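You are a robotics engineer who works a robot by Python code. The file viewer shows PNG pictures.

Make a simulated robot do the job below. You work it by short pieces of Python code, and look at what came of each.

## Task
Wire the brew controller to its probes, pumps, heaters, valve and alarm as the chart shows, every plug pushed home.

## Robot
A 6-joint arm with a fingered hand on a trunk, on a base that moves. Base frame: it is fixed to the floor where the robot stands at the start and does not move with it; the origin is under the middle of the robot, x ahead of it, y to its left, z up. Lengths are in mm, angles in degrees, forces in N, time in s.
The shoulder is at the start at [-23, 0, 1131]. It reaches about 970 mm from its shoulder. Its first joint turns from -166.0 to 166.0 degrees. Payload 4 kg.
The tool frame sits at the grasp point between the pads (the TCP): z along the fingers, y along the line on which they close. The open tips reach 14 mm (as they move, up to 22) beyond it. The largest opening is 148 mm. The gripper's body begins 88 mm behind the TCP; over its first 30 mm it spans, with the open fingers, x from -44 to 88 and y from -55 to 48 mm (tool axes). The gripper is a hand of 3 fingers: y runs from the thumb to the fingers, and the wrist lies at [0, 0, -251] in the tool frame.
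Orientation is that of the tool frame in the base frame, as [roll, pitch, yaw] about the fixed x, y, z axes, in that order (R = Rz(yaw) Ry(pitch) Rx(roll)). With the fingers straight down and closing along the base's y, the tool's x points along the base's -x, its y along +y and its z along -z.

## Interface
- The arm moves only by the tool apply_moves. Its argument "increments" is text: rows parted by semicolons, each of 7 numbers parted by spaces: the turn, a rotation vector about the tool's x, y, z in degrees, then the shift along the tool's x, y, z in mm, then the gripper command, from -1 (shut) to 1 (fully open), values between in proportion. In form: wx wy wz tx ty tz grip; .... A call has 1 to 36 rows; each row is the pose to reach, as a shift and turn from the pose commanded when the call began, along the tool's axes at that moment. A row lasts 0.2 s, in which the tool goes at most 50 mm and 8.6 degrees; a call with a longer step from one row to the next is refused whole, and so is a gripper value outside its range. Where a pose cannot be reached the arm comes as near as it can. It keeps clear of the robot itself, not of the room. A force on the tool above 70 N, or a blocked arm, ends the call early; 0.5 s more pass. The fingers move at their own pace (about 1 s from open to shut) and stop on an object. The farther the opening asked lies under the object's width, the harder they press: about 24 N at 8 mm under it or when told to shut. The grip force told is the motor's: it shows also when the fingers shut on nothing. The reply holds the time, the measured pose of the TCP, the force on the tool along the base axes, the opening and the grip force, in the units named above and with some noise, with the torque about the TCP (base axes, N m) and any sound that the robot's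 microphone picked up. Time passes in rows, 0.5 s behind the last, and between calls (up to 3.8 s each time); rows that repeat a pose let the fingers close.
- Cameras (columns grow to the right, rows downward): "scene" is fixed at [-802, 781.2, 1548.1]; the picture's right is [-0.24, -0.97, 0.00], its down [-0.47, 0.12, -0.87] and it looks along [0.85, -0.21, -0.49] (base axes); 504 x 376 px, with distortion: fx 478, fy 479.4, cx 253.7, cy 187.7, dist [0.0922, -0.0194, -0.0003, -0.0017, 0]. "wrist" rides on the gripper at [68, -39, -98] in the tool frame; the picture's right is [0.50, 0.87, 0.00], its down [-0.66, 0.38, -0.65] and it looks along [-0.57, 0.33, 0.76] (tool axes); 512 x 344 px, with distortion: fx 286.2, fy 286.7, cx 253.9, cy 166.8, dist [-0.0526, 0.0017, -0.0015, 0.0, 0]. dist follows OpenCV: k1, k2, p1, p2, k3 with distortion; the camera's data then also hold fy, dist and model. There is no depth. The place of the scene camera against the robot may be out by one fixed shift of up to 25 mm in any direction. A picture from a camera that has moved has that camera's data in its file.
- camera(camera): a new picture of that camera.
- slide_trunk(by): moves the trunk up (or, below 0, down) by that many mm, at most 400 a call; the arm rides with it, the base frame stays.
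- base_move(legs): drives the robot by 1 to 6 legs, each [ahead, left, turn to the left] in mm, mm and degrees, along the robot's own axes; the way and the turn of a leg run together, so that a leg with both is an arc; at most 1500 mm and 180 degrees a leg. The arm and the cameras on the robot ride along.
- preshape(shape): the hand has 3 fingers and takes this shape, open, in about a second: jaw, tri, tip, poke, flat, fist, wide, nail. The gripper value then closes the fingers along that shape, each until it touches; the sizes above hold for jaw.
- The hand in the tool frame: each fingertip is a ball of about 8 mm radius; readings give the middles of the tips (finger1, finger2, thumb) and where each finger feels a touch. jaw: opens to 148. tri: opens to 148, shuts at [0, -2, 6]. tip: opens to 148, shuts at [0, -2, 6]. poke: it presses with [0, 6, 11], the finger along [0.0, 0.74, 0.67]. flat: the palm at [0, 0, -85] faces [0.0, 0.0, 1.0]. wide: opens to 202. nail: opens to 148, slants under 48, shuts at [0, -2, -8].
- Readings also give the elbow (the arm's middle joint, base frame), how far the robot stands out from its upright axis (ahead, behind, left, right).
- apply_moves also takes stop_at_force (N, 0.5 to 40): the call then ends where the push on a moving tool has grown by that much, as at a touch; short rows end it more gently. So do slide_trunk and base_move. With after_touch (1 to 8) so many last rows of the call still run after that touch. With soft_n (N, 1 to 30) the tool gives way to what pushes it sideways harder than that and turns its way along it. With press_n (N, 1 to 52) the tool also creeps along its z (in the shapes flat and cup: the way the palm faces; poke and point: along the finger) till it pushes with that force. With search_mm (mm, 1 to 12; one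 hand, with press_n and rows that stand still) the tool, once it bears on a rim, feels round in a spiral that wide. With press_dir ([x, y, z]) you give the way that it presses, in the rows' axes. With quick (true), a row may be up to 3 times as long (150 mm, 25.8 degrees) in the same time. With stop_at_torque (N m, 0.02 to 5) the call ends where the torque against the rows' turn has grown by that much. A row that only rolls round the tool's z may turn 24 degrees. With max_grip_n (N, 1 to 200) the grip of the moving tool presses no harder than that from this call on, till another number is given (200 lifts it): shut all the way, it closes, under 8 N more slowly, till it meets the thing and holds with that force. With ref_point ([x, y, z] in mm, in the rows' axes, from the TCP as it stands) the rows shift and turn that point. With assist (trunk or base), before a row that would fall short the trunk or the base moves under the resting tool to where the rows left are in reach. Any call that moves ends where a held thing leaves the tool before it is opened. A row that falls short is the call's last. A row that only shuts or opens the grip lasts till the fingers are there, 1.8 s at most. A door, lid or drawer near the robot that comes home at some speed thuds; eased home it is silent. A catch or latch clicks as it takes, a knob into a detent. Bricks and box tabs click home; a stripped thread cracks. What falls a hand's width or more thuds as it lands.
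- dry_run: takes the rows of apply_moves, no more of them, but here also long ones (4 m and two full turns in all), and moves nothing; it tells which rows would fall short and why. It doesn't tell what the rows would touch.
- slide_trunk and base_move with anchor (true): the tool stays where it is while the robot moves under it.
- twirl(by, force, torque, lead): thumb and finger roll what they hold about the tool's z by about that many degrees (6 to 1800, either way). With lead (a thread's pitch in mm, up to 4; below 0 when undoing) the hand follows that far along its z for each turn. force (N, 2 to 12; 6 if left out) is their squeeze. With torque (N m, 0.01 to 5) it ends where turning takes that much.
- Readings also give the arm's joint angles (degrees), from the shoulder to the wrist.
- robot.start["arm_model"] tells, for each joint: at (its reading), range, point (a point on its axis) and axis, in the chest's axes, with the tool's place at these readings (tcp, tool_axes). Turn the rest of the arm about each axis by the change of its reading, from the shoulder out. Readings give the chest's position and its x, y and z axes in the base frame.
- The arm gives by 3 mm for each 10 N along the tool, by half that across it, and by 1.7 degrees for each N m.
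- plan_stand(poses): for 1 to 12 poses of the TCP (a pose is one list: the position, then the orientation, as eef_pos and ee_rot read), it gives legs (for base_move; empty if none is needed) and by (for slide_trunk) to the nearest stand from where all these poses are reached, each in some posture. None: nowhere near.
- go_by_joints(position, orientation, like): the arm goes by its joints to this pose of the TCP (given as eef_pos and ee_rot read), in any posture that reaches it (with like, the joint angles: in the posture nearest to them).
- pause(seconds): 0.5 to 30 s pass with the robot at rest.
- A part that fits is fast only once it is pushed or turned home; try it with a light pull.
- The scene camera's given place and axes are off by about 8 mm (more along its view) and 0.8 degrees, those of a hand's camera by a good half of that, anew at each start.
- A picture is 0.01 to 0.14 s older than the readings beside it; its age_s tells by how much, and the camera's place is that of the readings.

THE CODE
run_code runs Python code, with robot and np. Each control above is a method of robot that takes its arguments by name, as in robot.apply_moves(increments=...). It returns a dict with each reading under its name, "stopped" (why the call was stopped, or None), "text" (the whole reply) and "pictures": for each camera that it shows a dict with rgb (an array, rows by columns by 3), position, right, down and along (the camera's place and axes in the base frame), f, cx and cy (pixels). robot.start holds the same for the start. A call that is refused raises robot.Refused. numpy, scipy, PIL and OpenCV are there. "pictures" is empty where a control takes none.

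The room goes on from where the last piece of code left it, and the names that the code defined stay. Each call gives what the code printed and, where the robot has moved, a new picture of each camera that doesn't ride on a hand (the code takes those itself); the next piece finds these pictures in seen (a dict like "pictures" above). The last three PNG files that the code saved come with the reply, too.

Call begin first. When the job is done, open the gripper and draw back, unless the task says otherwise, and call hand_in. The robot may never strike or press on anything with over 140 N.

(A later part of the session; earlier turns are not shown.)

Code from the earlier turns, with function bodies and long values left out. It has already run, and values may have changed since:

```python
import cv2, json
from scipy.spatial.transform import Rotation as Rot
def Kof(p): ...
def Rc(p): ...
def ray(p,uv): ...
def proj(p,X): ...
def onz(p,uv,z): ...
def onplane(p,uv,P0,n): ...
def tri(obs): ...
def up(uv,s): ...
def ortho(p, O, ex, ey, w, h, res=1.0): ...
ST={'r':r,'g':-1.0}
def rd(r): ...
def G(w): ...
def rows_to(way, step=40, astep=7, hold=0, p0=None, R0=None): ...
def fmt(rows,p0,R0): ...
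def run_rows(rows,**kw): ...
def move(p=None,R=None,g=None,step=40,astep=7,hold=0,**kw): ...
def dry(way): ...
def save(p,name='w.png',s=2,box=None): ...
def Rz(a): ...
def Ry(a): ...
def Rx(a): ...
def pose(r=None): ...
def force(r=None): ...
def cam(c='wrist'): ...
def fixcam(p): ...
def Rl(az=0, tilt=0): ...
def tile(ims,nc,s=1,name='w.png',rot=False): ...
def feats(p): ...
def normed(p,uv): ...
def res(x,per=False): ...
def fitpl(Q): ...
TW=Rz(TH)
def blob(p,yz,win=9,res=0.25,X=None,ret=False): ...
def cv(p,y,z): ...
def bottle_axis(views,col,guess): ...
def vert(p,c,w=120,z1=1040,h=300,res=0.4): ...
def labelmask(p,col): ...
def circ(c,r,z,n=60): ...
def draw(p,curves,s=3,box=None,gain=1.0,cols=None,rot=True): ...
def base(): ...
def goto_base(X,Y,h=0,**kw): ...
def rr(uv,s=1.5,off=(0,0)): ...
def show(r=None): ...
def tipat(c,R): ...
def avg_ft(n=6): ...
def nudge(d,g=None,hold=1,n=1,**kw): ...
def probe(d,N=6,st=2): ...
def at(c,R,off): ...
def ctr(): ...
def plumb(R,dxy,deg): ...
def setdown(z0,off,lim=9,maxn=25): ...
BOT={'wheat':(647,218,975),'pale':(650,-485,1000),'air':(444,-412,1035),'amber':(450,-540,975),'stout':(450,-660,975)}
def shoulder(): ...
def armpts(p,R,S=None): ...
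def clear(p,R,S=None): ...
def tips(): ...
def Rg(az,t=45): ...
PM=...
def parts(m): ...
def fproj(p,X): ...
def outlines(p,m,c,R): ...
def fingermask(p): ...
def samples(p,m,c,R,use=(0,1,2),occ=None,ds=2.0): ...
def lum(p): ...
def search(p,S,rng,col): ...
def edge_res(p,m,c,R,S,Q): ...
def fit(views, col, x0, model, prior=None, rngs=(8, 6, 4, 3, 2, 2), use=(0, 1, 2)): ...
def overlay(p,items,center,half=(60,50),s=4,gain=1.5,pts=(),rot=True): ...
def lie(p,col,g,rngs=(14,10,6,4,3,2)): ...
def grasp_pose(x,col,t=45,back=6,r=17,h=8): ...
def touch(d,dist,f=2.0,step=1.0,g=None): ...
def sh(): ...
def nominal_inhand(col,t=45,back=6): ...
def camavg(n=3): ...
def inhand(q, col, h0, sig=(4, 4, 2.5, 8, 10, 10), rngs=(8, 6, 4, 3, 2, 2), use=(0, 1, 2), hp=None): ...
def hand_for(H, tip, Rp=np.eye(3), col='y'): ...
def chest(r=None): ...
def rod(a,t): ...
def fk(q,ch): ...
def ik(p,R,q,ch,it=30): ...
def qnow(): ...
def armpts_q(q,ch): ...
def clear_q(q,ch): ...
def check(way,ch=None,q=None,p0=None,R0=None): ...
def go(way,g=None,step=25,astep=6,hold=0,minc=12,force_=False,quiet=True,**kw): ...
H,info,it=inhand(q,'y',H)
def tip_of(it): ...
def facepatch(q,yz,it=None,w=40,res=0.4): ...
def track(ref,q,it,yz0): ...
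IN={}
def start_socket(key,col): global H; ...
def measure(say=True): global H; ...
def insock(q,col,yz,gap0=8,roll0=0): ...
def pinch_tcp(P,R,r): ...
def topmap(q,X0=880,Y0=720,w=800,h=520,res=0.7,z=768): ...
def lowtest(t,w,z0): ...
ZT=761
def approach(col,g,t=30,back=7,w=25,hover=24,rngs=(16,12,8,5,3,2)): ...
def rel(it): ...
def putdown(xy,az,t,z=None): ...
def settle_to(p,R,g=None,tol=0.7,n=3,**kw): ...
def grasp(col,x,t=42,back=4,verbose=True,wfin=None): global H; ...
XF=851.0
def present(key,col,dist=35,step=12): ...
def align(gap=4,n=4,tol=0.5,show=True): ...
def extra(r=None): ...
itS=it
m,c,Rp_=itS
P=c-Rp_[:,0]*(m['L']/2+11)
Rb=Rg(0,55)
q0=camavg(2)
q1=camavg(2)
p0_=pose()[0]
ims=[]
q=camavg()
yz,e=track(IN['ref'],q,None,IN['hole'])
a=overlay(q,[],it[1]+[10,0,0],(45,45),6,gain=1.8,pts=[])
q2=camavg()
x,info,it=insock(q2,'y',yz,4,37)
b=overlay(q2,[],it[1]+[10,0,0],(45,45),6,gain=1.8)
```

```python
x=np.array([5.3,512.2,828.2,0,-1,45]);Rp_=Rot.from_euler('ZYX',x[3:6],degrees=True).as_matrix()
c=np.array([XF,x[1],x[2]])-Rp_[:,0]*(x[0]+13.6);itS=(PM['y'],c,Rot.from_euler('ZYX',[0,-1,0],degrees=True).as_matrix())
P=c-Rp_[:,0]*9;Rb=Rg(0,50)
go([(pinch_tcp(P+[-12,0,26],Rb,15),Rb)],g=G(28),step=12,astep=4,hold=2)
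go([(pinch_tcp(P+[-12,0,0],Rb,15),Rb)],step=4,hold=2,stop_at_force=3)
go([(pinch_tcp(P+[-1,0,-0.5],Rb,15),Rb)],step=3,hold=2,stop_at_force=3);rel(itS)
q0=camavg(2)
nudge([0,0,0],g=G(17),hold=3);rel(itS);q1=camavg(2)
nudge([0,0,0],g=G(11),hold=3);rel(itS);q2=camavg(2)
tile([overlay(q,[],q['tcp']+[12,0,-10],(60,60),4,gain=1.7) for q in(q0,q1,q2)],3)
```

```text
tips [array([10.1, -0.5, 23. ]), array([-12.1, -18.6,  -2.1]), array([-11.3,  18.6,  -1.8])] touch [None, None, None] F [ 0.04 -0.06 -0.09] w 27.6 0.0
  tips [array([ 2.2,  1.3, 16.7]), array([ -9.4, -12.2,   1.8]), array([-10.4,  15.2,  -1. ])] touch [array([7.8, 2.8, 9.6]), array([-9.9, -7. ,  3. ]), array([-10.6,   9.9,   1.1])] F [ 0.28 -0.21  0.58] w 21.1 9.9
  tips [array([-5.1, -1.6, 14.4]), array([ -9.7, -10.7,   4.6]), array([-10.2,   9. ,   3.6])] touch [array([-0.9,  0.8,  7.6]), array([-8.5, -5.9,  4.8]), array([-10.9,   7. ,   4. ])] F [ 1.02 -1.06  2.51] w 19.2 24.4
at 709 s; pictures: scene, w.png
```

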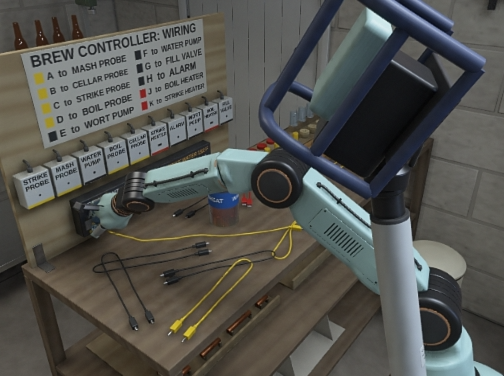

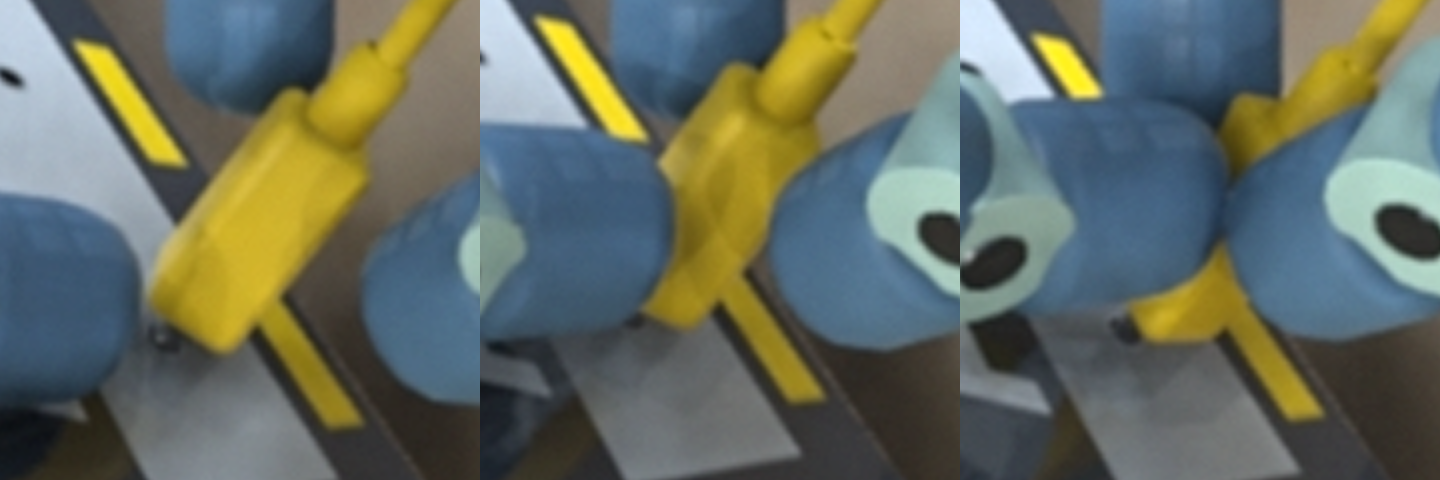

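```python
def FT(n=2):
    F_,T_=avg_ft(n);return F_,T_
def relieve(dx=0,k=0.25):
    F_=force();nudge([dx,np.clip(F_[1]*k,-1,1),np.clip(F_[2]*k,-1,1)],hold=3)
for i in range(3): relieve();print(force(),TW.T@ST['r']['torque'])
p0_=pose()[0];ims=[]
for i in range(7):
    relieve(-1.0);print(pose()[0]-p0_,force(),TW.T@ST['r']['torque'],extra())
    q=cam();ims.append(overlay(q,[],np.r_[XF-8,IN['hole']],(30,35),3,gain=2))
    if force()[0]>7 or (pose()[0]-p0_)[0]<-4: break
tile(ims,7)
```

```text
[ 0.61 -1.28  3.1 ] [ 0.03 -0.15  0.  ]
[ 0.84 -0.67  2.24] [-0.   -0.14  0.01]
[ 0.95 -0.96  2.61] [ 0.03 -0.12  0.01]
[ 0.9  -1.45  0.4 ] [ 3.58 -0.46  1.39] [-0.05 -0.14 -0.02] {}
[ 0.6  -1.35  0.6 ] [ 3.84 -0.58  2.08] [-0.02 -0.15  0.  ] {}
[-1.51 -0.98  1.  ] [2.71 0.13 2.01] [ 0.02 -0.14  0.02] {}
[-3.31 -2.5   0.9 ] [0.5  0.14 1.54] [-0.01 -0.    0.03] {}
[-4.62 -1.25  0.6 ] [-0.09 -0.38 -0.27] [-0.01  0.05  0.  ] {}
at 717 s; pictures: scene, w.png
```

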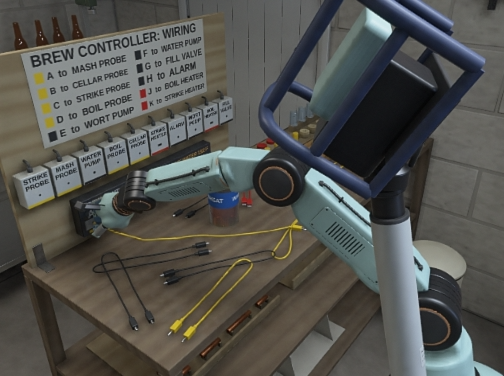

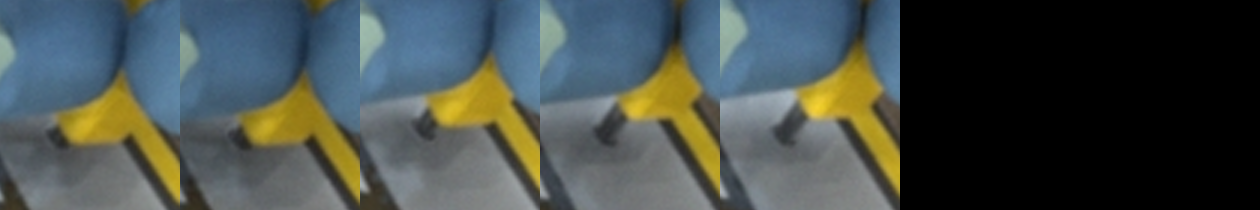

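```python
q=camavg();H,info,it=inhand(q,'y',H,sig=(3,3,2.5,8,10,8));print(info['inl'],Rot.from_matrix(it[2]).as_euler('ZYX',degrees=True),tip_of(it));rel(it)
MO=np.array([XF+4,512.3,828.0])
def moment(n=3):
    F_,T_=avg_ft(n);r_=(MO-pose()[0])/1000;return F_,T_-np.cross(r_,F_)
p0_=pose()[0]
F_,M_=moment()
for i in range(16):
    # My>0 on the tool: socket turns the nose down
    dz=np.clip(-M_[1]*12,-1,1);dy=np.clip(M_[2]*12,-1,1)
    nudge([1.2 if F_[0]>-11 else 0,-dy,-dz],hold=1);F_,M_=moment();print(pose()[0]-p0_,F_,M_*1000,extra())
q=cam();save(overlay(q,[],np.r_[XF-10,IN['hole']],(50,50),5,gain=2),s=1)
```

```text
0.8 [ 2.96 -1.41  4.47] [853.3  514.86 830.31]
  tips [array([-0.9, -0.8, 14.2]), array([ -9.8, -12.7,   4.3]), array([-9.6,  9.6,  2.5])] touch [None, array([-9.3, -7.1,  4.5]), array([-9.9,  6.2,  2.2])] F [-0.09 -0.38 -0.27] w 19.7 10.5
[0.41 1.2  1.8 ] [-1.18 -0.24  0.76] [ 4.66 -1.67 11.58] {}
[ 2.2  -0.43  1.5 ] [-1.56 -0.38  1.06] [-0.75  6.74 -3.36] {}
[2.18 0.21 1.5 ] [-3.05  0.05  1.28] [ 8.07 -2.69 10.49] {}
[3.19 0.7  2.  ] [-3.8  -0.58  1.32] [19.89  0.48 16.  ] {}
[ 4.58 -0.11  2.3 ] [-3.61 -0.14  0.94] [  5.52 -22.88  18.17] {}
[ 4.34 -0.43  2.3 ] [-3.52 -0.08  0.88] [  8.63 -17.94  25.4 ] {}
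[ 5.86 -0.09  2.6 ] [-6.21  0.31  0.53] [ 20.25 -64.1   -0.05] {}
[ 6.22 -0.11  2.2 ] [-6.9   0.06  1.37] [ -9.62 -37.9   39.7 ] {}
[7.71 0.51 1.2 ] [-8.16  0.63  2.25] [  8.14 -50.58  32.61] {}
[ 8.29 -1.2   0.5 ] [-9.47  0.65  2.55] [-12.06 -24.2   -2.  ] {}
[ 8.71 -1.14  0.4 ] [-10.66   0.5    2.59] [  2.66 -26.14  -3.5 ] {}
[11.01 -0.77  1.4 ] [-7.88  0.63  2.31] [  0.52 -38.49  28.28] {}
[12.54 -1.57  1.4 ] [-8.08  1.36  2.41] [-22.14 -29.43  21.12] {}
[13.63 -1.14 -0.5 ] [-9.56  1.77  2.14] [  7.07 -44.47   9.16] {}
[13.93 -1.25 -0.5 ] [-12.95   1.77   3.42] [ 13.55 -22.71  32.31] {}
[14.02 -1.45 -0.5 ] [-12.35   1.39   3.41] [  5.41 -37.16  23.73] {}
at 758 s; pictures: scene, w.png
```

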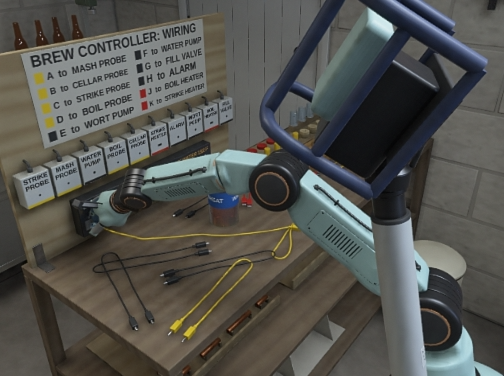

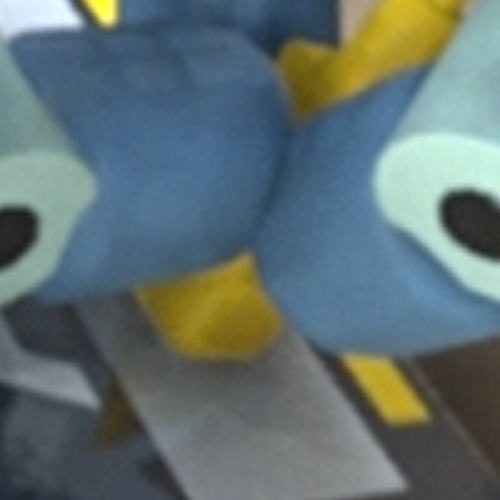

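```python
for i in range(2):
    nudge([1.2,0.3,0],hold=1);F_,M_=moment(2);print(pose()[0]-p0_,F_,M_*1000,extra())
def release(col,w=23):
    dw=(PM[col]['W']-12.3)*1.155
    for i in range(4):
        F_=force()
        if F_[0]>-3.5: break
        nudge([max(F_[0]*0.35,-5),np.clip(F_[1]*.2,-.7,.7),np.clip(F_[2]*.2,-.7,.7)],n=2,hold=2)
    nudge([-1.5,0,0],g=G(w+dw),hold=3);print('opened',force(),ST['r'].get('touch'))
    nudge([-8,0,10],n=4,hold=0)
    nudge([-14,0,8],n=2,hold=0);nudge([0,0,0],g=G(55),hold=3)
def inspect(col,yz0=None,roll0=0,s=6):
    q=camavg();yz,e=track(IN['ref'],q,(PM[col],np.r_[XF-16,IN['hole']],np.eye(3)),IN['hole'])
    x,info,it=insock(q,col,yz,1,roll0);print('gap %.1f'%x[0],x[1:],'hole',yz,e,info['inl'],info['mad'],info['sd'][0].round(2))
    IN['sock']=(x,it)
    return overlay(q,[it],it[1],(55,55),s,gain=1.8)
release('y');a=inspect('y');save(a,s=1)
```

```text
[14.56 -0.09 -0.1 ] [-14.87   0.66   3.2 ] [  1.78 -43.34  69.92] {}
[14.64 -0.15 -0.1 ] [-15.8    0.55   3.21] [  4.87 -42.94  54.73] {}
opened [0.9  1.42 1.85] [None, [-8.2, -1.3, 2.7], [-2.2, -12.0, 3.2]]
gap -0.3 [512.42 828.66   1.25  -0.67   1.95] hole [512.88 829.53] 10.9 0.97 0.06 0.44
at 768 s; pictures: scene, w.png
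```

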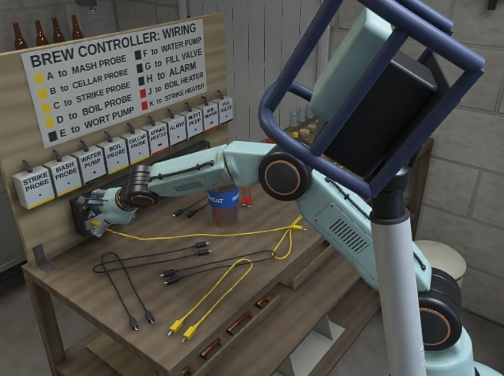

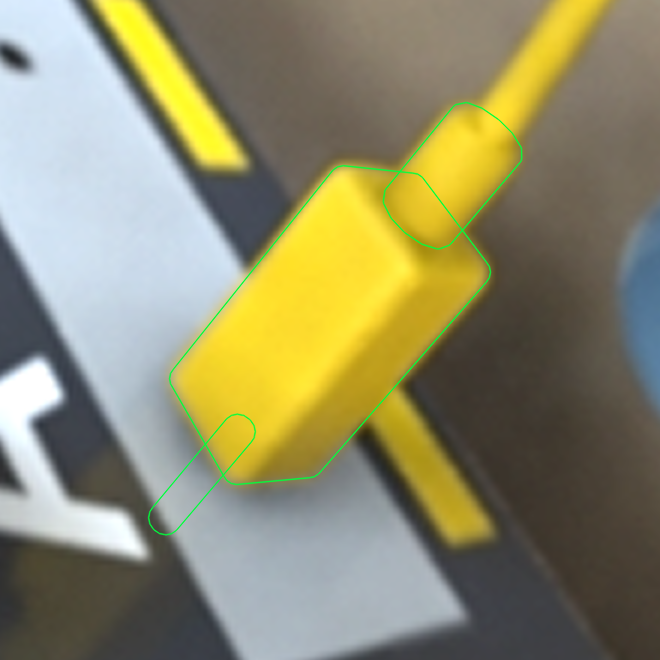

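```python
DONE={'A':-0.3}
BOT['pale']=(640,-485,1000)
def transit(az=0,t=20,g=None,z=1065,X=530):
    b=base();p,R=pose()
    way=[]
    if p[0]>740: way.append((np.array([730,p[1],p[2]+40]),R))
    p1=way[-1][0] if way else p
    if p1[2]<z-60: way.append((np.array([max(min(p1[0],640),X),p1[1],z-20]),R))
    way.append(((b[0]+X-30,b[1],z),Rg(az,t)))
    return go(way,g=g,step=35,astep=7)
transit(g=1)
goto_base(60,20)
def look(xy,dist=380,az=None,pitch=62):
    # put the camera at 'dist' from the bench point xy, looking down at 'pitch'
    S=shoulder();az=np.degrees(np.arctan2(xy[1]-S[1],xy[0]-S[0])) if az is None else az
    R=Rl(az,49.2-pitch);al=R@np.array([-0.57,0.33,0.76]);al/=np.linalg.norm(al)
    return np.array([xy[0],xy[1],ZT])-al*dist-R@np.array([68,-39,-98]),R
p_,R_=look((600,-150),480,pitch=58);print(p_)
go([(p_,R_)],hold=3,quiet=False);q=camavg(2);M1=q
save(topmap(q,880,250,850,520,0.7),'o.png',1)
```

```text
base [59.47 19.12  0.05]
[ 415.11  -95.75 1058.72]
{'wheat': 211, 'pale': 387, 'air': 254, 'amber': 395, 'stout': 507, 'panel': 270, 'table': 303, 'lim': 11, 'j6': 75, 'err': np.float64(0.0), 'q': array([ 22.,  -6.,  78.,   5., 104., -65.])}
at 781 s; pictures: scene, o.png
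```

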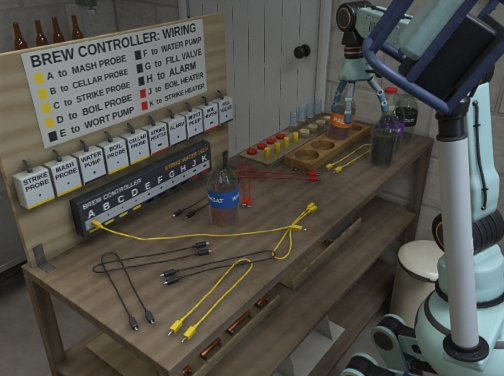

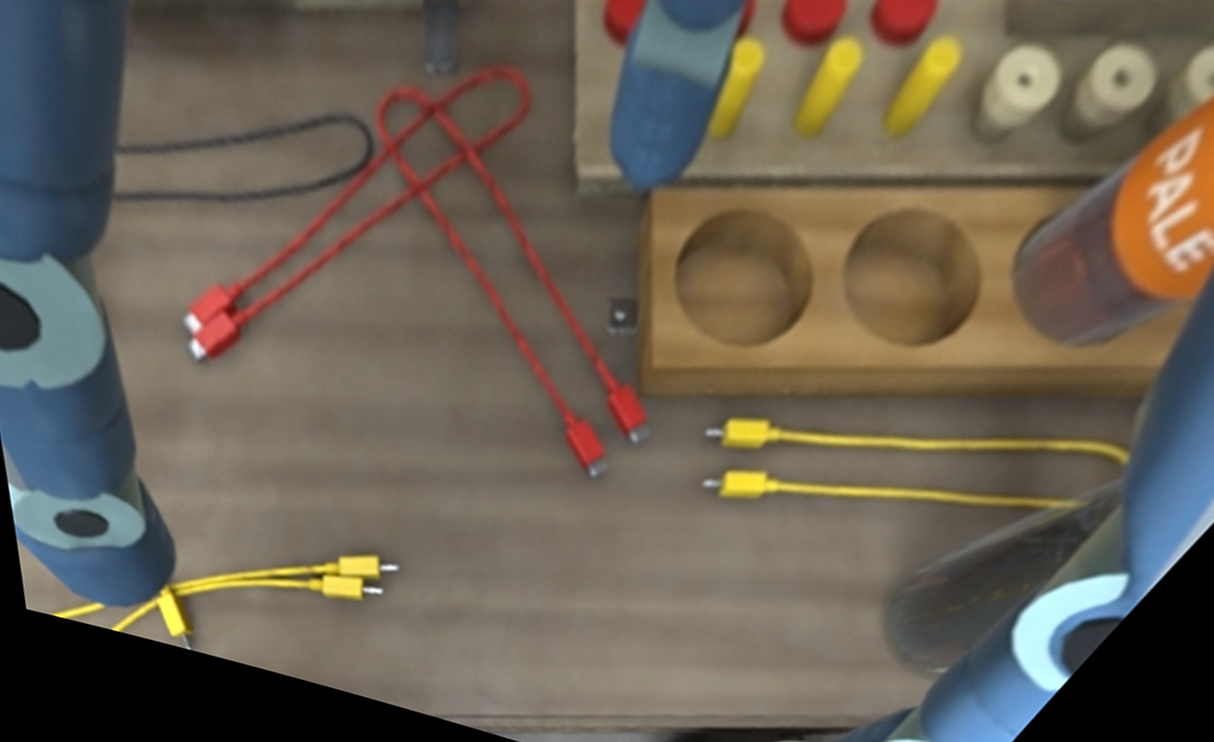

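```python
g=(541,-270,90)
for t in(15,22,28):
    pg,R=grasp_pose(g,'y',t,9);print(t,check([((520,-150,1060),Rg(70,t)),(pg+[0,30,150],R),(pg+[0,0,50],R),(pg,R)]))
```

```text
15 {'wheat': 347, 'pale': 88, 'air': 23, 'amber': 140, 'stout': 245, 'panel': 317, 'table': 20, 'lim': 11, 'j6': 76, 'err': np.float64(0.0), 'q': array([ 38.,  31.,  72.,  21.,  76., -75.])}
22 {'wheat': 348, 'pale': 63, 'air': 4, 'amber': 111, 'stout': 214, 'panel': 318, 'table': 19, 'lim': 10, 'j6': 83, 'err': np.float64(0.0), 'q': array([ 40.,  35.,  67.,  26.,  83., -77.])}
28 {'wheat': 348, 'pale': 41, 'air': -7, 'amber': 87, 'stout': 189, 'panel': 327, 'table': 17, 'lim': 9, 'j6': 89, 'err': np.float64(0.0), 'q': array([ 41.,  38.,  63.,  29.,  89., -78.])}
at 781 s; pictures: none, as the robot has not moved
```

```python
def mover_pose(x,side):
    # side=+1: thumb on the plug's left, -1: on its right
    th=x[2]+90*side;R=Rl(th+120,0);u=np.array([np.cos(np.radians(th)),np.sin(np.radians(th)),0])
    return np.array([x[0],x[1],ZT+14.5])-4*u,R
def mover_grasp(col,g,side,w=34,via=None):
    global H
    pg,R=mover_pose(g,side)
    go((via or [])+[(pg+[0,0,120],R),(pg+[0,0,45],R)],g=G(70),hold=2,quiet=False)
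    q=camavg(2);x,info,it=lie(q,col,g);print(x,info['inl'],info['mad'])
    if info['inl']<0.6: save(overlay(q,[it],it[1],(100,80),4),s=1);raise RuntimeError('poor fit')
    pg,R=mover_pose(x,side)
    go([(pg+[0,0,18],R)],g=G(w),step=8,hold=3,stop_at_force=4)
    e=pg-pose()[0];e[2]=-8;nudge(e,n=2,hold=1,stop_at_force=3)
    touch([0,0,-1],14,2.0);rel(it)
    nudge([0,0,0.3],g=G(22),hold=2);nudge([0,0,0],g=G(12),hold=4);rel(it)
    p,Rm=pose();H=(Rm.T@(it[1]-p),Rm.T@it[2])
    nudge([0,0,15],n=4,hold=2);sh()
    q=camavg(2);return overlay(q,[(PM[col],q['tcp']+q['R']@H[0],q['R']@H[1])],q['tcp']+[0,0,-8],(70,60),4)
a=mover_grasp('y',g,+1);save(a,s=1.3)
```

```text
{'wheat': 346, 'pale': 144, 'air': 83, 'amber': 195, 'stout': 310, 'panel': 317, 'table': 65, 'lim': 14, 'j6': 68, 'err': np.float64(0.0), 'q': array([ 33.,  23.,  77.,   8.,  69., -35.])}
[ 543.42 -270.11   87.68] 1.0 0.06
  tips [array([ 20.8, -15.2,   2.3]), array([-20.5, -16. ,   1.2]), array([-0.4, 21.9,  1.2])] touch [None, array([-22.5, -12.6,  -7.3]), None] F [ 0.24 -0.18 -0.3 ] w 34.1 0.1
  tips [array([  6.7, -11.3,   6.2]), array([ -4.5, -11.3,   5.9]), array([ 1.4, 12.1,  3.3])] touch [array([ 4.6, -8.6,  4.7]), array([-2.7, -7.5,  5.1]), array([0.4, 7. , 4. ])] F [-0.11  0.07  0.01] w 19.7 16.2
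p [ 545.68 -271.02  790.2 ] F [-0.01  0.22 -0.1 ] w 19.9 16.6 [[6.2, 7.1, 1.9], [-5.0, 7.1, 2.2], [0.9, -16.3, 4.8]] [[4.2, 2.8, 4.3], [-3.3, 3.5, 2.7], [0.2, -12.2, 3.4]] {}
at 795 s; pictures: scene, w.png
```

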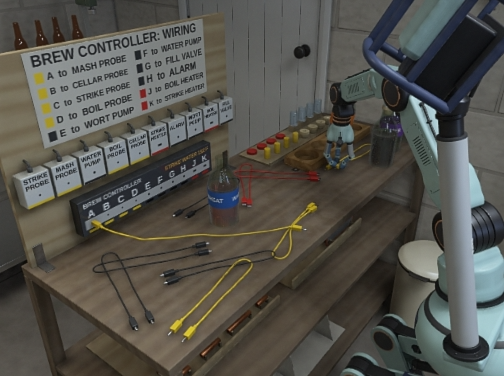

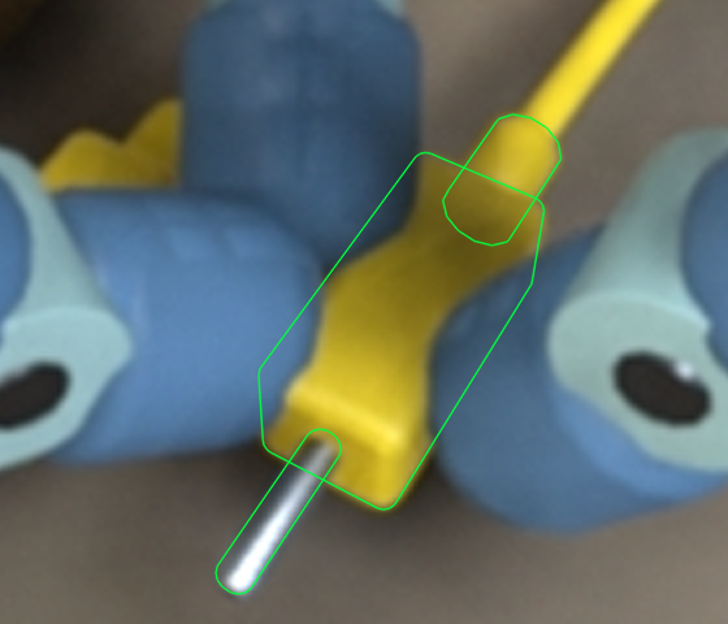

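```python
def mover_put(xy,az,h=25,via=(),step=15):
    Rp=Rz(az);R=Rp@H[1].T
    z=R[:,2];R=Rot.from_rotvec(np.cross(z,[0,0,-1])).as_matrix()@R
    p=np.array([xy[0],xy[1],0])-R@H[0];p[2]=ZT+14.5
    go(list(via)+[(p+[0,0,h],R)],step=step,astep=5,quiet=False)
    go([(p+[0,0,7],R)],step=6,stop_at_force=4)
    touch([0,0,-1],12,2.5)
    nudge([0,0,1],g=G(36),hold=3);nudge([0,0,40],n=3)
mover_put((550,30),85)
p_,R_=look((560,-60),330,pitch=62);print(p_)
go([(p_,R_)],g=1,hold=3,quiet=False);q=camavg(2);M1=q
save(topmap(q,800,250,700,440,0.6),'o.png',1)
```

```text
{'wheat': 105, 'pale': 163, 'air': 94, 'amber': 216, 'stout': 331, 'panel': 230, 'table': 35, 'lim': 51, 'j6': 58, 'err': np.float64(0.0), 'q': array([-2., 12., 95., -1., 59.,  7.])}
[460.21 -45.94 939.13]
{'wheat': 123, 'pale': 383, 'air': 278, 'amber': 410, 'stout': 529, 'panel': 233, 'table': 73, 'lim': 25, 'j6': 64, 'err': np.float64(0.0), 'q': array([ 10.,   1.,  88.,   2.,  89., -62.])}
at 808 s; pictures: scene, o.png
```

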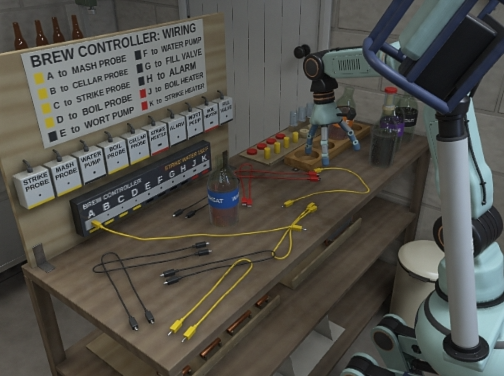

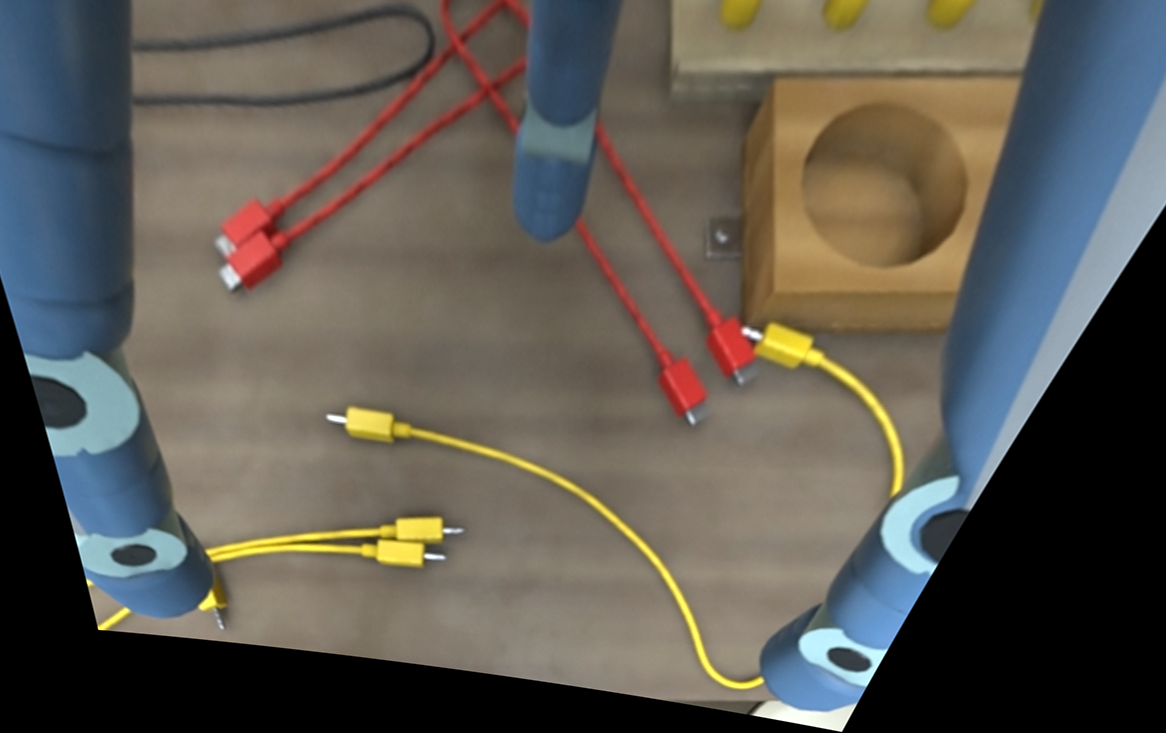

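```python
go([((470,-40,1000),Rl(-10,0))],g=1)
r=rd(robot.slide_trunk(by=250,anchor=True));print(r['stopped'],chest()[0],base())
go([((500,-100,1100),Rl(-20,0))])
goto_base(113,-35)
go([((540,-370,1075),Rl(-45,10))],hold=3,quiet=False);C1=camavg(2)
go([((660,-350,1060),Rl(-100,5))],hold=3,quiet=False);C2=camavg(2)
go([((560,-400,1085),Rl(-60,-12))],hold=3,quiet=False);C3=camavg(2)
g_=(635,-487,992)
ims=[]
for q in(C1,C2,C3):
    u_,v_=proj(q,g_);ims.append(draw(q,[circ(g_,18,g_[2])[:30]],3,(u_-80,v_-130,160,180),gain=1.7))
tile(ims,3,name='o.png')
save(topmap(C3,760,-250,400,380,0.5,z=761),s=1)
```

```text
None [   4.95   15.62 1134.9 ] [59.51 18.83  0.05]
base [114.38 -39.74  -0.05]
{'wheat': 378, 'pale': 143, 'air': 77, 'amber': 186, 'stout': 280, 'panel': 322, 'table': 319, 'lim': 48, 'j6': 51, 'err': np.float64(0.0), 'q': array([ 37.,  20.,  93.,   4.,  52., -54.])}
{'wheat': 470, 'pale': 117, 'air': 84, 'amber': 190, 'stout': 283, 'panel': 473, 'table': 304, 'lim': 41, 'j6': 52, 'err': np.float64(0.0), 'q': array([28., 41., 58., -1., 74., 13.])}
{'wheat': 481, 'pale': 108, 'air': 97, 'amber': 177, 'stout': 257, 'panel': 492, 'table': 307, 'lim': 25, 'j6': 75, 'err': np.float64(0.0), 'q': array([ 41.,  41.,  56.,   9.,  90., -42.])}
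at 824 s; pictures: scene, o.png, w.png
```

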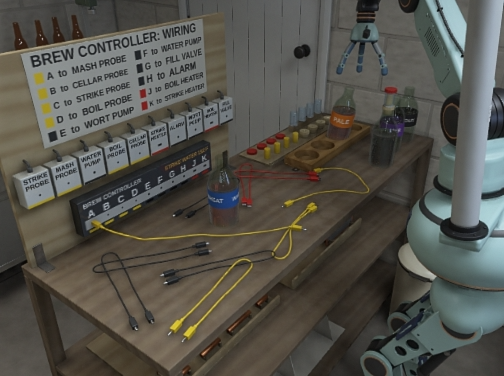

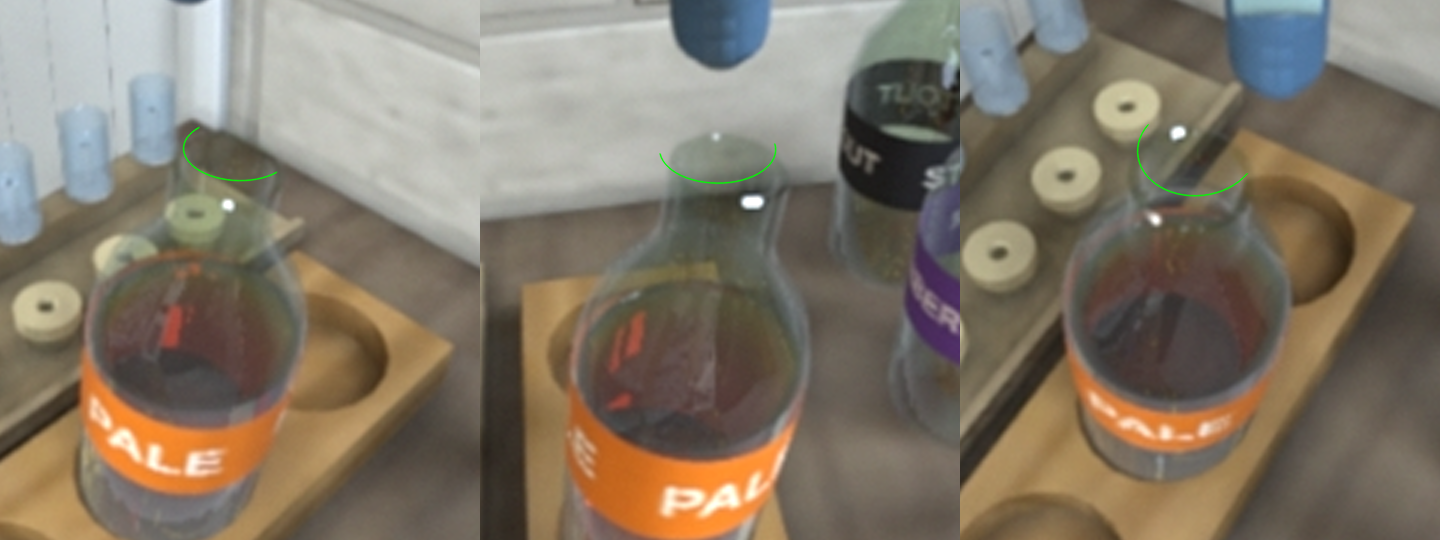

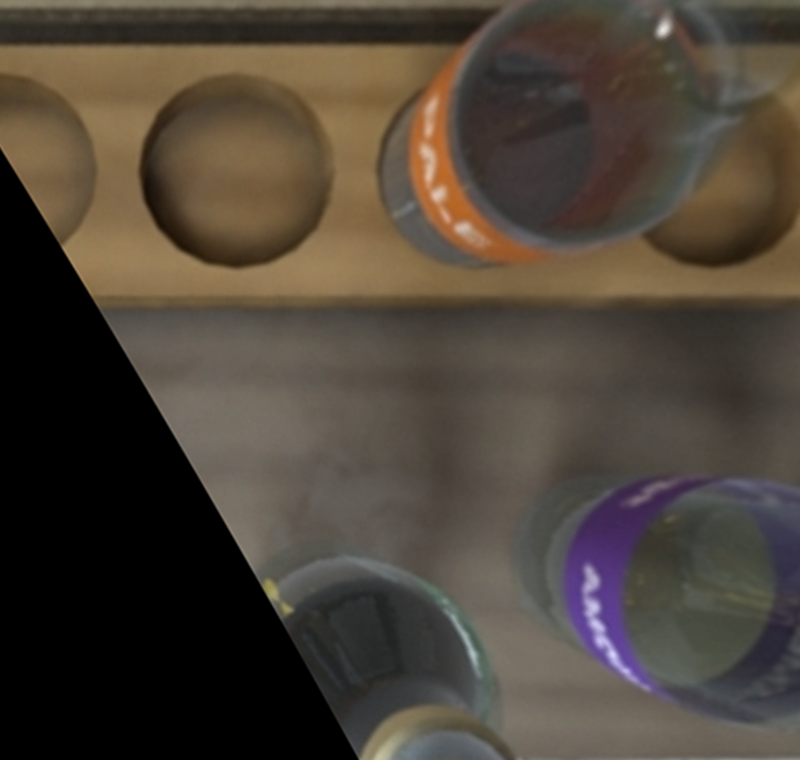

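```python
axP=np.array([-0.155,-0.02,0.988]);axP/=np.linalg.norm(axP)
Rv=Rl(-140,0);Rp1=Rot.from_rotvec(np.cross([0,0,1.],axP)).as_matrix()@Rv
top=np.array([631,-485,988.])
go([(tipat(top+axP*75,Rp1),Rp1)],g=G(70),quiet=False)
go([(tipat(top+axP*15,Rp1),Rp1)],step=10,hold=3);q0=camavg(2)
go([(tipat(top-axP*19,Rp1),Rp1)],step=5,hold=2,stop_at_force=4,quiet=False,force_=True);q1=camavg(2);sh()
tile([draw(q,[circ(top,18,top[2])[:30]],2,(120,0,280,280),gain=1.6) for q in (q0,q1)],2,name='o.png')
```

```text
{'wheat': 534, 'pale': 73, 'air': 99, 'amber': 161, 'stout': 214, 'panel': 571, 'table': 312, 'lim': 25, 'j6': 76, 'err': np.float64(0.3), 'q': array([44., 47., 46., 12., 76., 34.])}
{'wheat': 523, 'pale': -19, 'air': 113, 'amber': 126, 'stout': 183, 'panel': 562, 'table': 219, 'lim': 47, 'j6': 65, 'err': np.float64(0.3), 'q': array([43., 53., 51., 13., 66., 33.])}
p [ 632.42 -483.88  975.1 ] F [ 0.04 -0.    0.02] w 70.4 0.0 [[37.0, 22.6, 6.1], [-37.2, 21.3, 6.4], [-0.2, -43.7, 6.2]] None {}
at 831 s; pictures: scene, o.png
```

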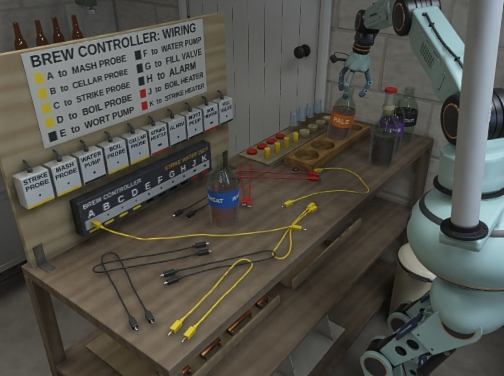

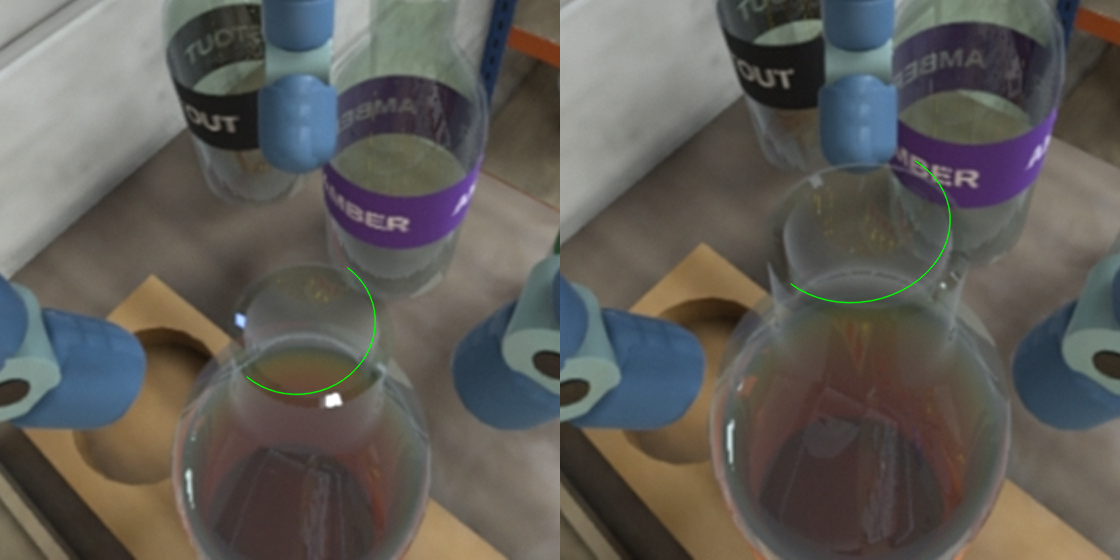

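```python
nudge([0,0,-2],g=G(44),hold=2);nudge([0,0,0],g=-1,hold=5);sh()
for i in range(4):
    nudge(axP*4,n=2,hold=1);print(pose()[0],force())
offP=ctr();print(offP)
move(pose()[0]+axP*22,step=4,hold=2);print(force())
del BOT['pale']
c=pose()[0]+pose()[1]@offP
go([(at((590,-465,c[2]+2),Rv,offP),Rv),(at((549,-455,c[2]),Rv,offP),Rv)],step=5,astep=1.2,hold=4,quiet=False)
F0,T0=avg_ft(8);offP=ctr();print(F0,T0,'com',np.array([T0[1],-T0[0]])/-F0[2]*1000,'grasp',pose()[1]@offP)
s=cam('scene');save(s,'s.png',6,(290,50,420,190))
q=cam();save(draw(q,[],1.5,gain=1.5),s=1)
```

```text
p [ 632.49 -484.94  972.5 ] F [-0.6   0.02 -0.21] w 34.5 24.1 [[16.2, 7.6, 4.6], [-23.3, 13.1, 6.4], [0.0, -23.9, 4.4]] [[11.4, 7.8, 6.0], [-19.5, 9.9, 6.0], [-2.4, -19.3, 5.5]] {}
[ 632.1  -483.64  974.4 ] [ 0.99  1.13 -6.5 ]
[ 631.33 -484.81  981.5 ] [ 1.16  0.37 -9.2 ]
[ 629.78 -484.37  986.8 ] [ 0.94 -0.09 -9.9 ]
[ 630.05 -484.83  989.  ] [ 1.57  0.56 -9.6 ]
[-5.93 -1.2   5.17]
[ -0.21   0.02 -10.06]
{'wheat': 525, 'air': 58, 'amber': 99, 'stout': 183, 'panel': 564, 'table': 256, 'lim': 42, 'j6': 66, 'err': np.float64(0.0), 'q': array([43., 40., 69.,  5., 66., 35.])}
[  0.04  -0.11 -10.15] [-0.03 -0.05  0.01] com [-4.77  2.89] grasp [-5.02  0.85 -5.17]
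at 848 s; pictures: scene, s.png, w.png
```

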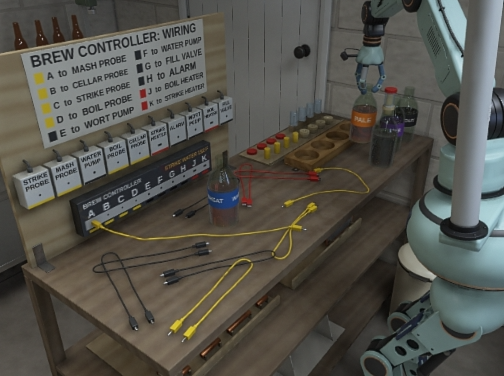

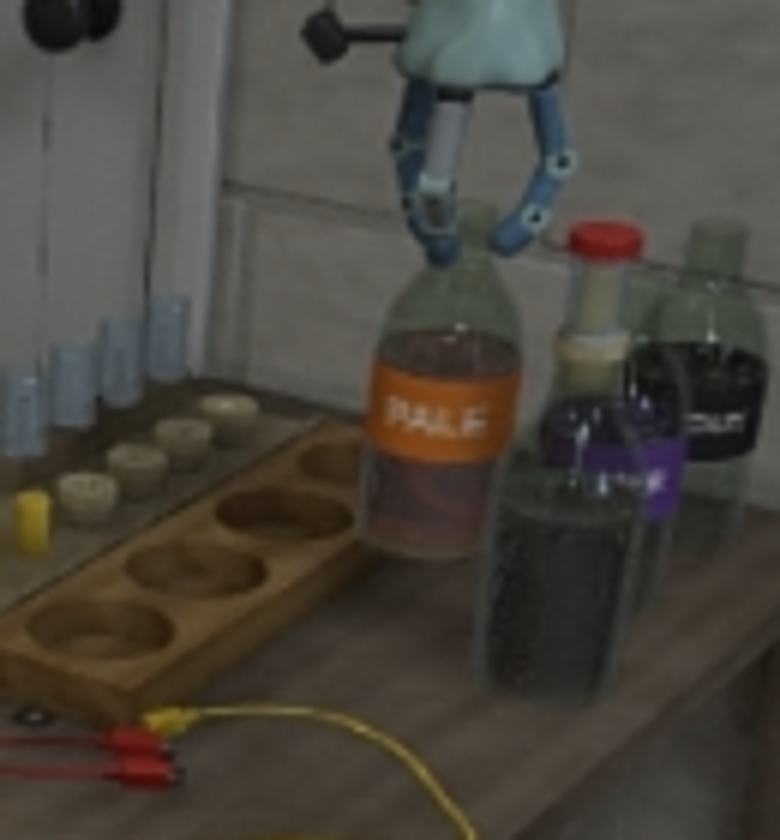

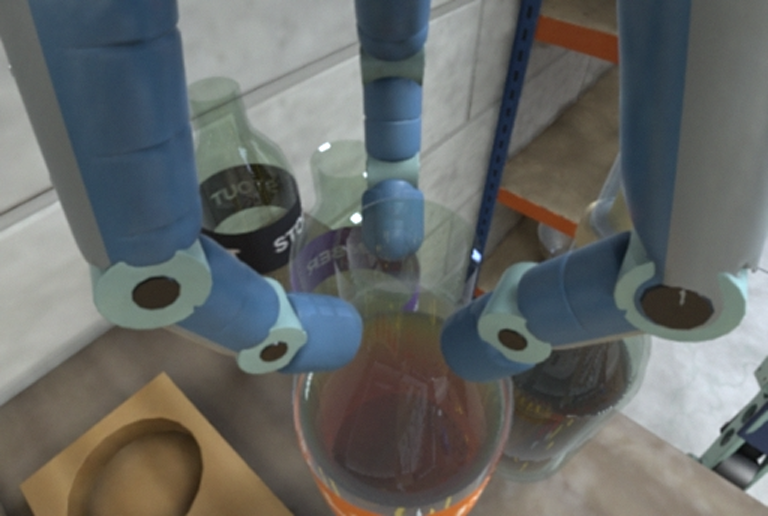

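```python
def setdown(z0,off,lim=9,maxn=14):
    c=pose()[0]+pose()[1]@off
    r=move(at((c[0],c[1],z0),pose()[1],off),step=3,hold=2,stop_at_force=5)
    if r['stopped']: raise RuntimeError('early contact %s'%(pose()[0]+pose()[1]@off))
    for i in range(maxn):
        F_,T_=avg_ft(1);d=F_-np.array([0,0,-10.05]);print(pose()[0]+pose()[1]@off,d)
        if d[2]>lim and np.linalg.norm(d[:2])<1.3:break
        k=0.45 if np.linalg.norm(d[:2])>0.6 else 0
        nudge([np.clip(d[0]*k,-1.5,1.5),np.clip(d[1]*k,-1.5,1.5),-1.5 if d[2]<lim else 0])
setdown(960,offP)
P_TMP=(pose()[0]+pose()[1]@offP,pose()[1])
if force()[2]>-2:
    for w in(46,56,66):
        r=move(g=G(w),hold=4);print(force(),ST['r'].get('touch'))
s=cam('scene');save(s,'s.png',6,(290,50,420,190))
```

```text
[ 550.95 -453.02  959.73] [0.05 0.1  0.27]
[ 550.8  -454.04  959.53] [-0.03  0.19  0.04]
[ 551.19 -453.2   958.63] [-0.34  0.07  0.21]
[ 551.28 -453.9   957.03] [-0.01  0.04  0.01]
[ 551.28 -455.04  955.43] [0.04 0.07 0.04]
[ 550.99 -454.94  953.23] [0.85 0.27 0.35]
[ 550.23 -452.97  951.73] [-0.26  0.28  0.05]
[ 550.61 -453.14  951.23] [-0.06  0.6   3.07]
[ 550.64 -452.28  951.23] [0.61 0.98 5.95]
[ 550.8  -451.9   950.93] [0.52 1.5  8.96]
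[ 550.17 -451.41  949.93] [ 0.61  2.04 12.16]
[ 550.18 -450.92  949.82] [ 0.83  1.83 12.66]
[ 551.09 -450.38  949.53] [-1.1  -0.59 12.52]
[ 0.01  0.17 -0.69] None
[ 0.01  0.02 -0.04] None
[ 0.11  0.26 -0.14] None
at 876 s; pictures: scene, s.png
```

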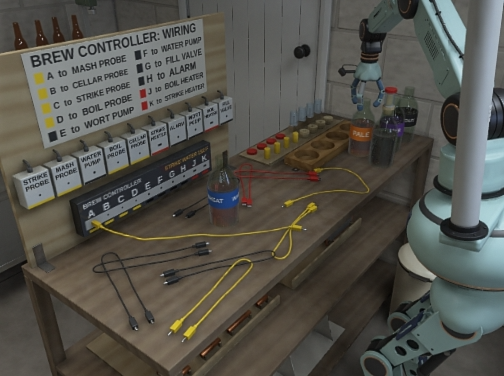

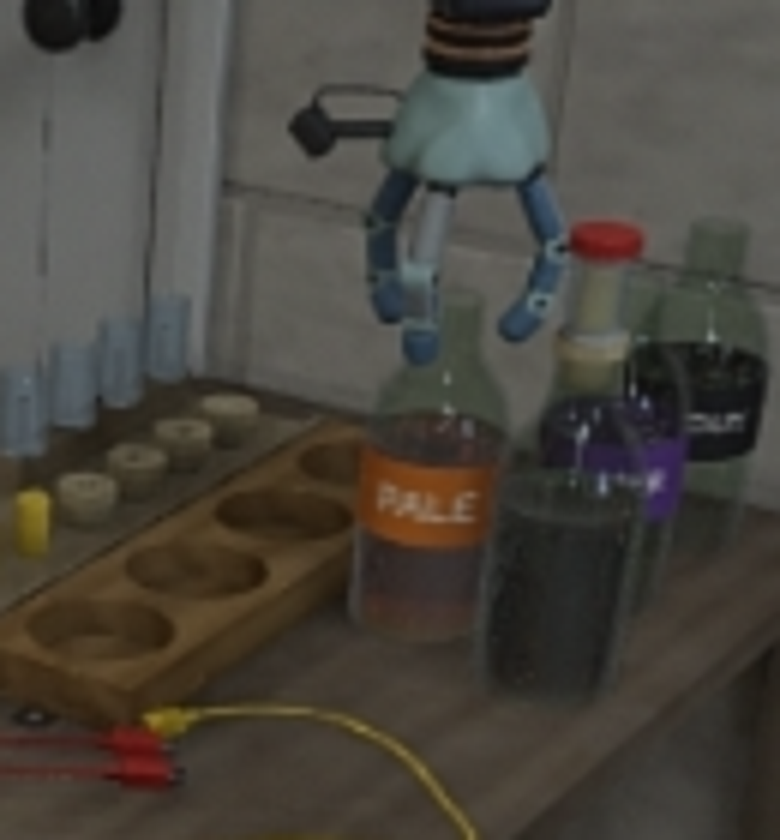

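```python
move(pose()[0]+[0,0,130],step=15);BOT['pale']=(551,-451,975)
go([((560,-300,1090),Rl(-80,0))],g=1)
go([((500,-220,1060),Rl(-60,-20))],hold=3);q=camavg(2)
a=topmap(q,700,-100,420,340,0.5,z=763);cv2.circle(a,(int(245/.5),int(149/.5)),int(43/.5),(0,255,0),1);save(a,'o.png',1)
Rw=Rl(20,0)
go([((560,0,1080),Rl(0,0)),(tipat((646,218.5,1040),Rw),Rw)],g=G(72))
go([(tipat((646,218.5,992),Rw),Rw)],step=12,hold=3);q=camavg(2)
save(draw(q,[circ((646,218.5),18,972)[:30]],2,(120,0,280,280),gain=1.6),s=1)
```

```text
at 889 s; pictures: scene, o.png, w.png
```

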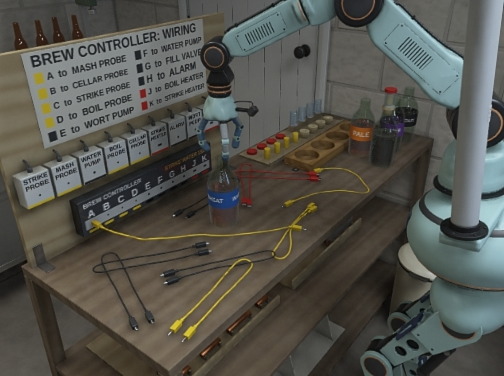

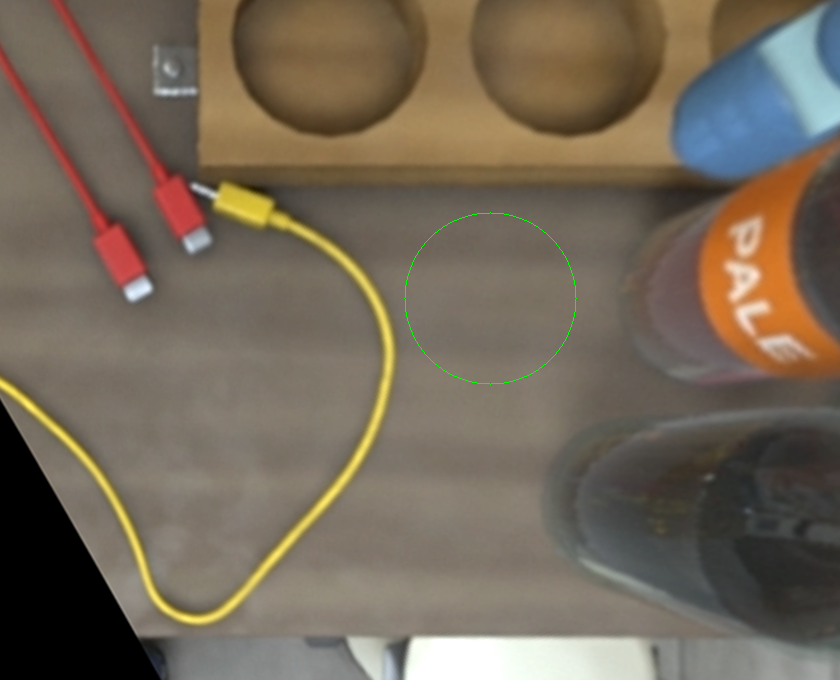

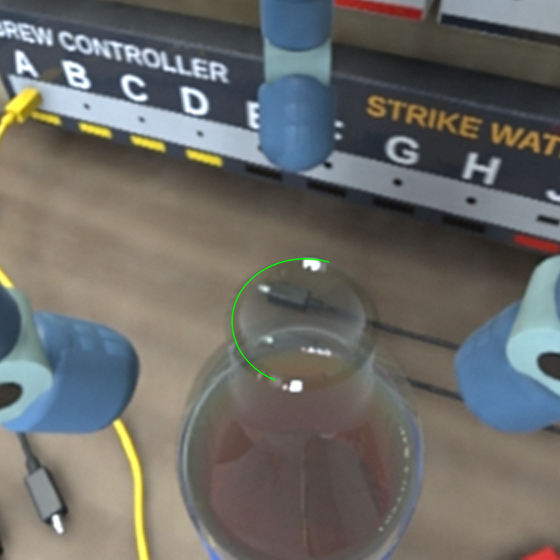

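```python
del BOT['wheat']
r=move(tipat((646,219,953),Rw),Rw,step=8,hold=1,stop_at_force=5)
nudge([0,0,0],g=G(44),hold=2);nudge([0,0,0],g=-1,hold=5);sh()
offW=ctr();WT=(pose()[0]+pose()[1]@offW,pose()[1]);print(WT[0])
move(pose()[0]+[0,0,10],step=2,hold=2);print(force())
move(pose()[0]+[0,0,22],step=5,hold=1);print(force())
Rw2=Rl(-30,0)
go([(at((580,60,985),Rl(5,0),offW),Rl(5,0)),(at((548,-100,985),Rl(-15,0),offW),Rl(-15,0)),(at((552,-349,980),Rw2,offW),Rw2)],step=13,astep=3,hold=4,quiet=False)
F0,T0=avg_ft(6);offW=ctr();print(F0,T0,'com',np.array([T0[1],-T0[0]])/-F0[2]*1000,'grasp',pose()[1]@offW)
setdown(WT[0][2]+6,offW)
W_TMP=(pose()[0]+pose()[1]@offW,pose()[1])
if force()[2]>-2:
    for w in(46,56,66):
        r=move(g=G(w),hold=4);print(force(),ST['r'].get('touch'))
s=cam('scene');save(s,'s.png',6,(290,50,420,190))
```

```text
p [644.87 219.82 958.7 ] F [-0.29  0.28  0.06] w 34.0 16.7 [[19.1, 10.2, 5.3], [-21.0, 13.2, 4.8], [0.4, -24.5, 4.6]] [[14.5, 9.2, 5.1], [-16.8, 9.4, 5.8], [-0.1, -20.2, 5.3]] {}
[646.58 218.6  953.81]
[ 0.16 -0.16 -9.91]
[ 0.77  0.67 -9.9 ]
{'air': 52, 'amber': 162, 'stout': 262, 'pale': 59, 'panel': 146, 'table': 229, 'lim': 36, 'j6': 45, 'err': np.float64(0.0), 'q': array([ 35.,  31.,  90.,   5.,  54., -67.])}
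[ 0.03  0.07 -9.95] [ 0.    0.01 -0.01] com [ 0.87 -0.24] grasp [ 0.61 -2.02 -5.28]
[ 551.56 -349.37  960.52] [-0.01 -0.07  0.15]
[ 552.25 -349.78  957.02] [-0.19  0.18  0.43]
[ 551.1  -348.65  955.82] [ 0.04  0.04 -0.25]
[ 550.6  -348.64  954.92] [ 0.22 -0.11 -0.1 ]
[ 550.42 -348.88  952.42] [0.15 0.26 1.55]
[ 550.55 -348.72  952.02] [-0.19  1.07  6.06]
[ 550.29 -347.26  953.42] [1.32 1.01 8.95]
[ 550.49 -347.16  953.12] [ 0.71  0.34 12.44]
[ 0.09 -0.12 -1.03] None
[ 0.   0.1 -0.2] None
[-0.07 -0.16 -0.02] None
at 929 s; pictures: scene, s.png
```

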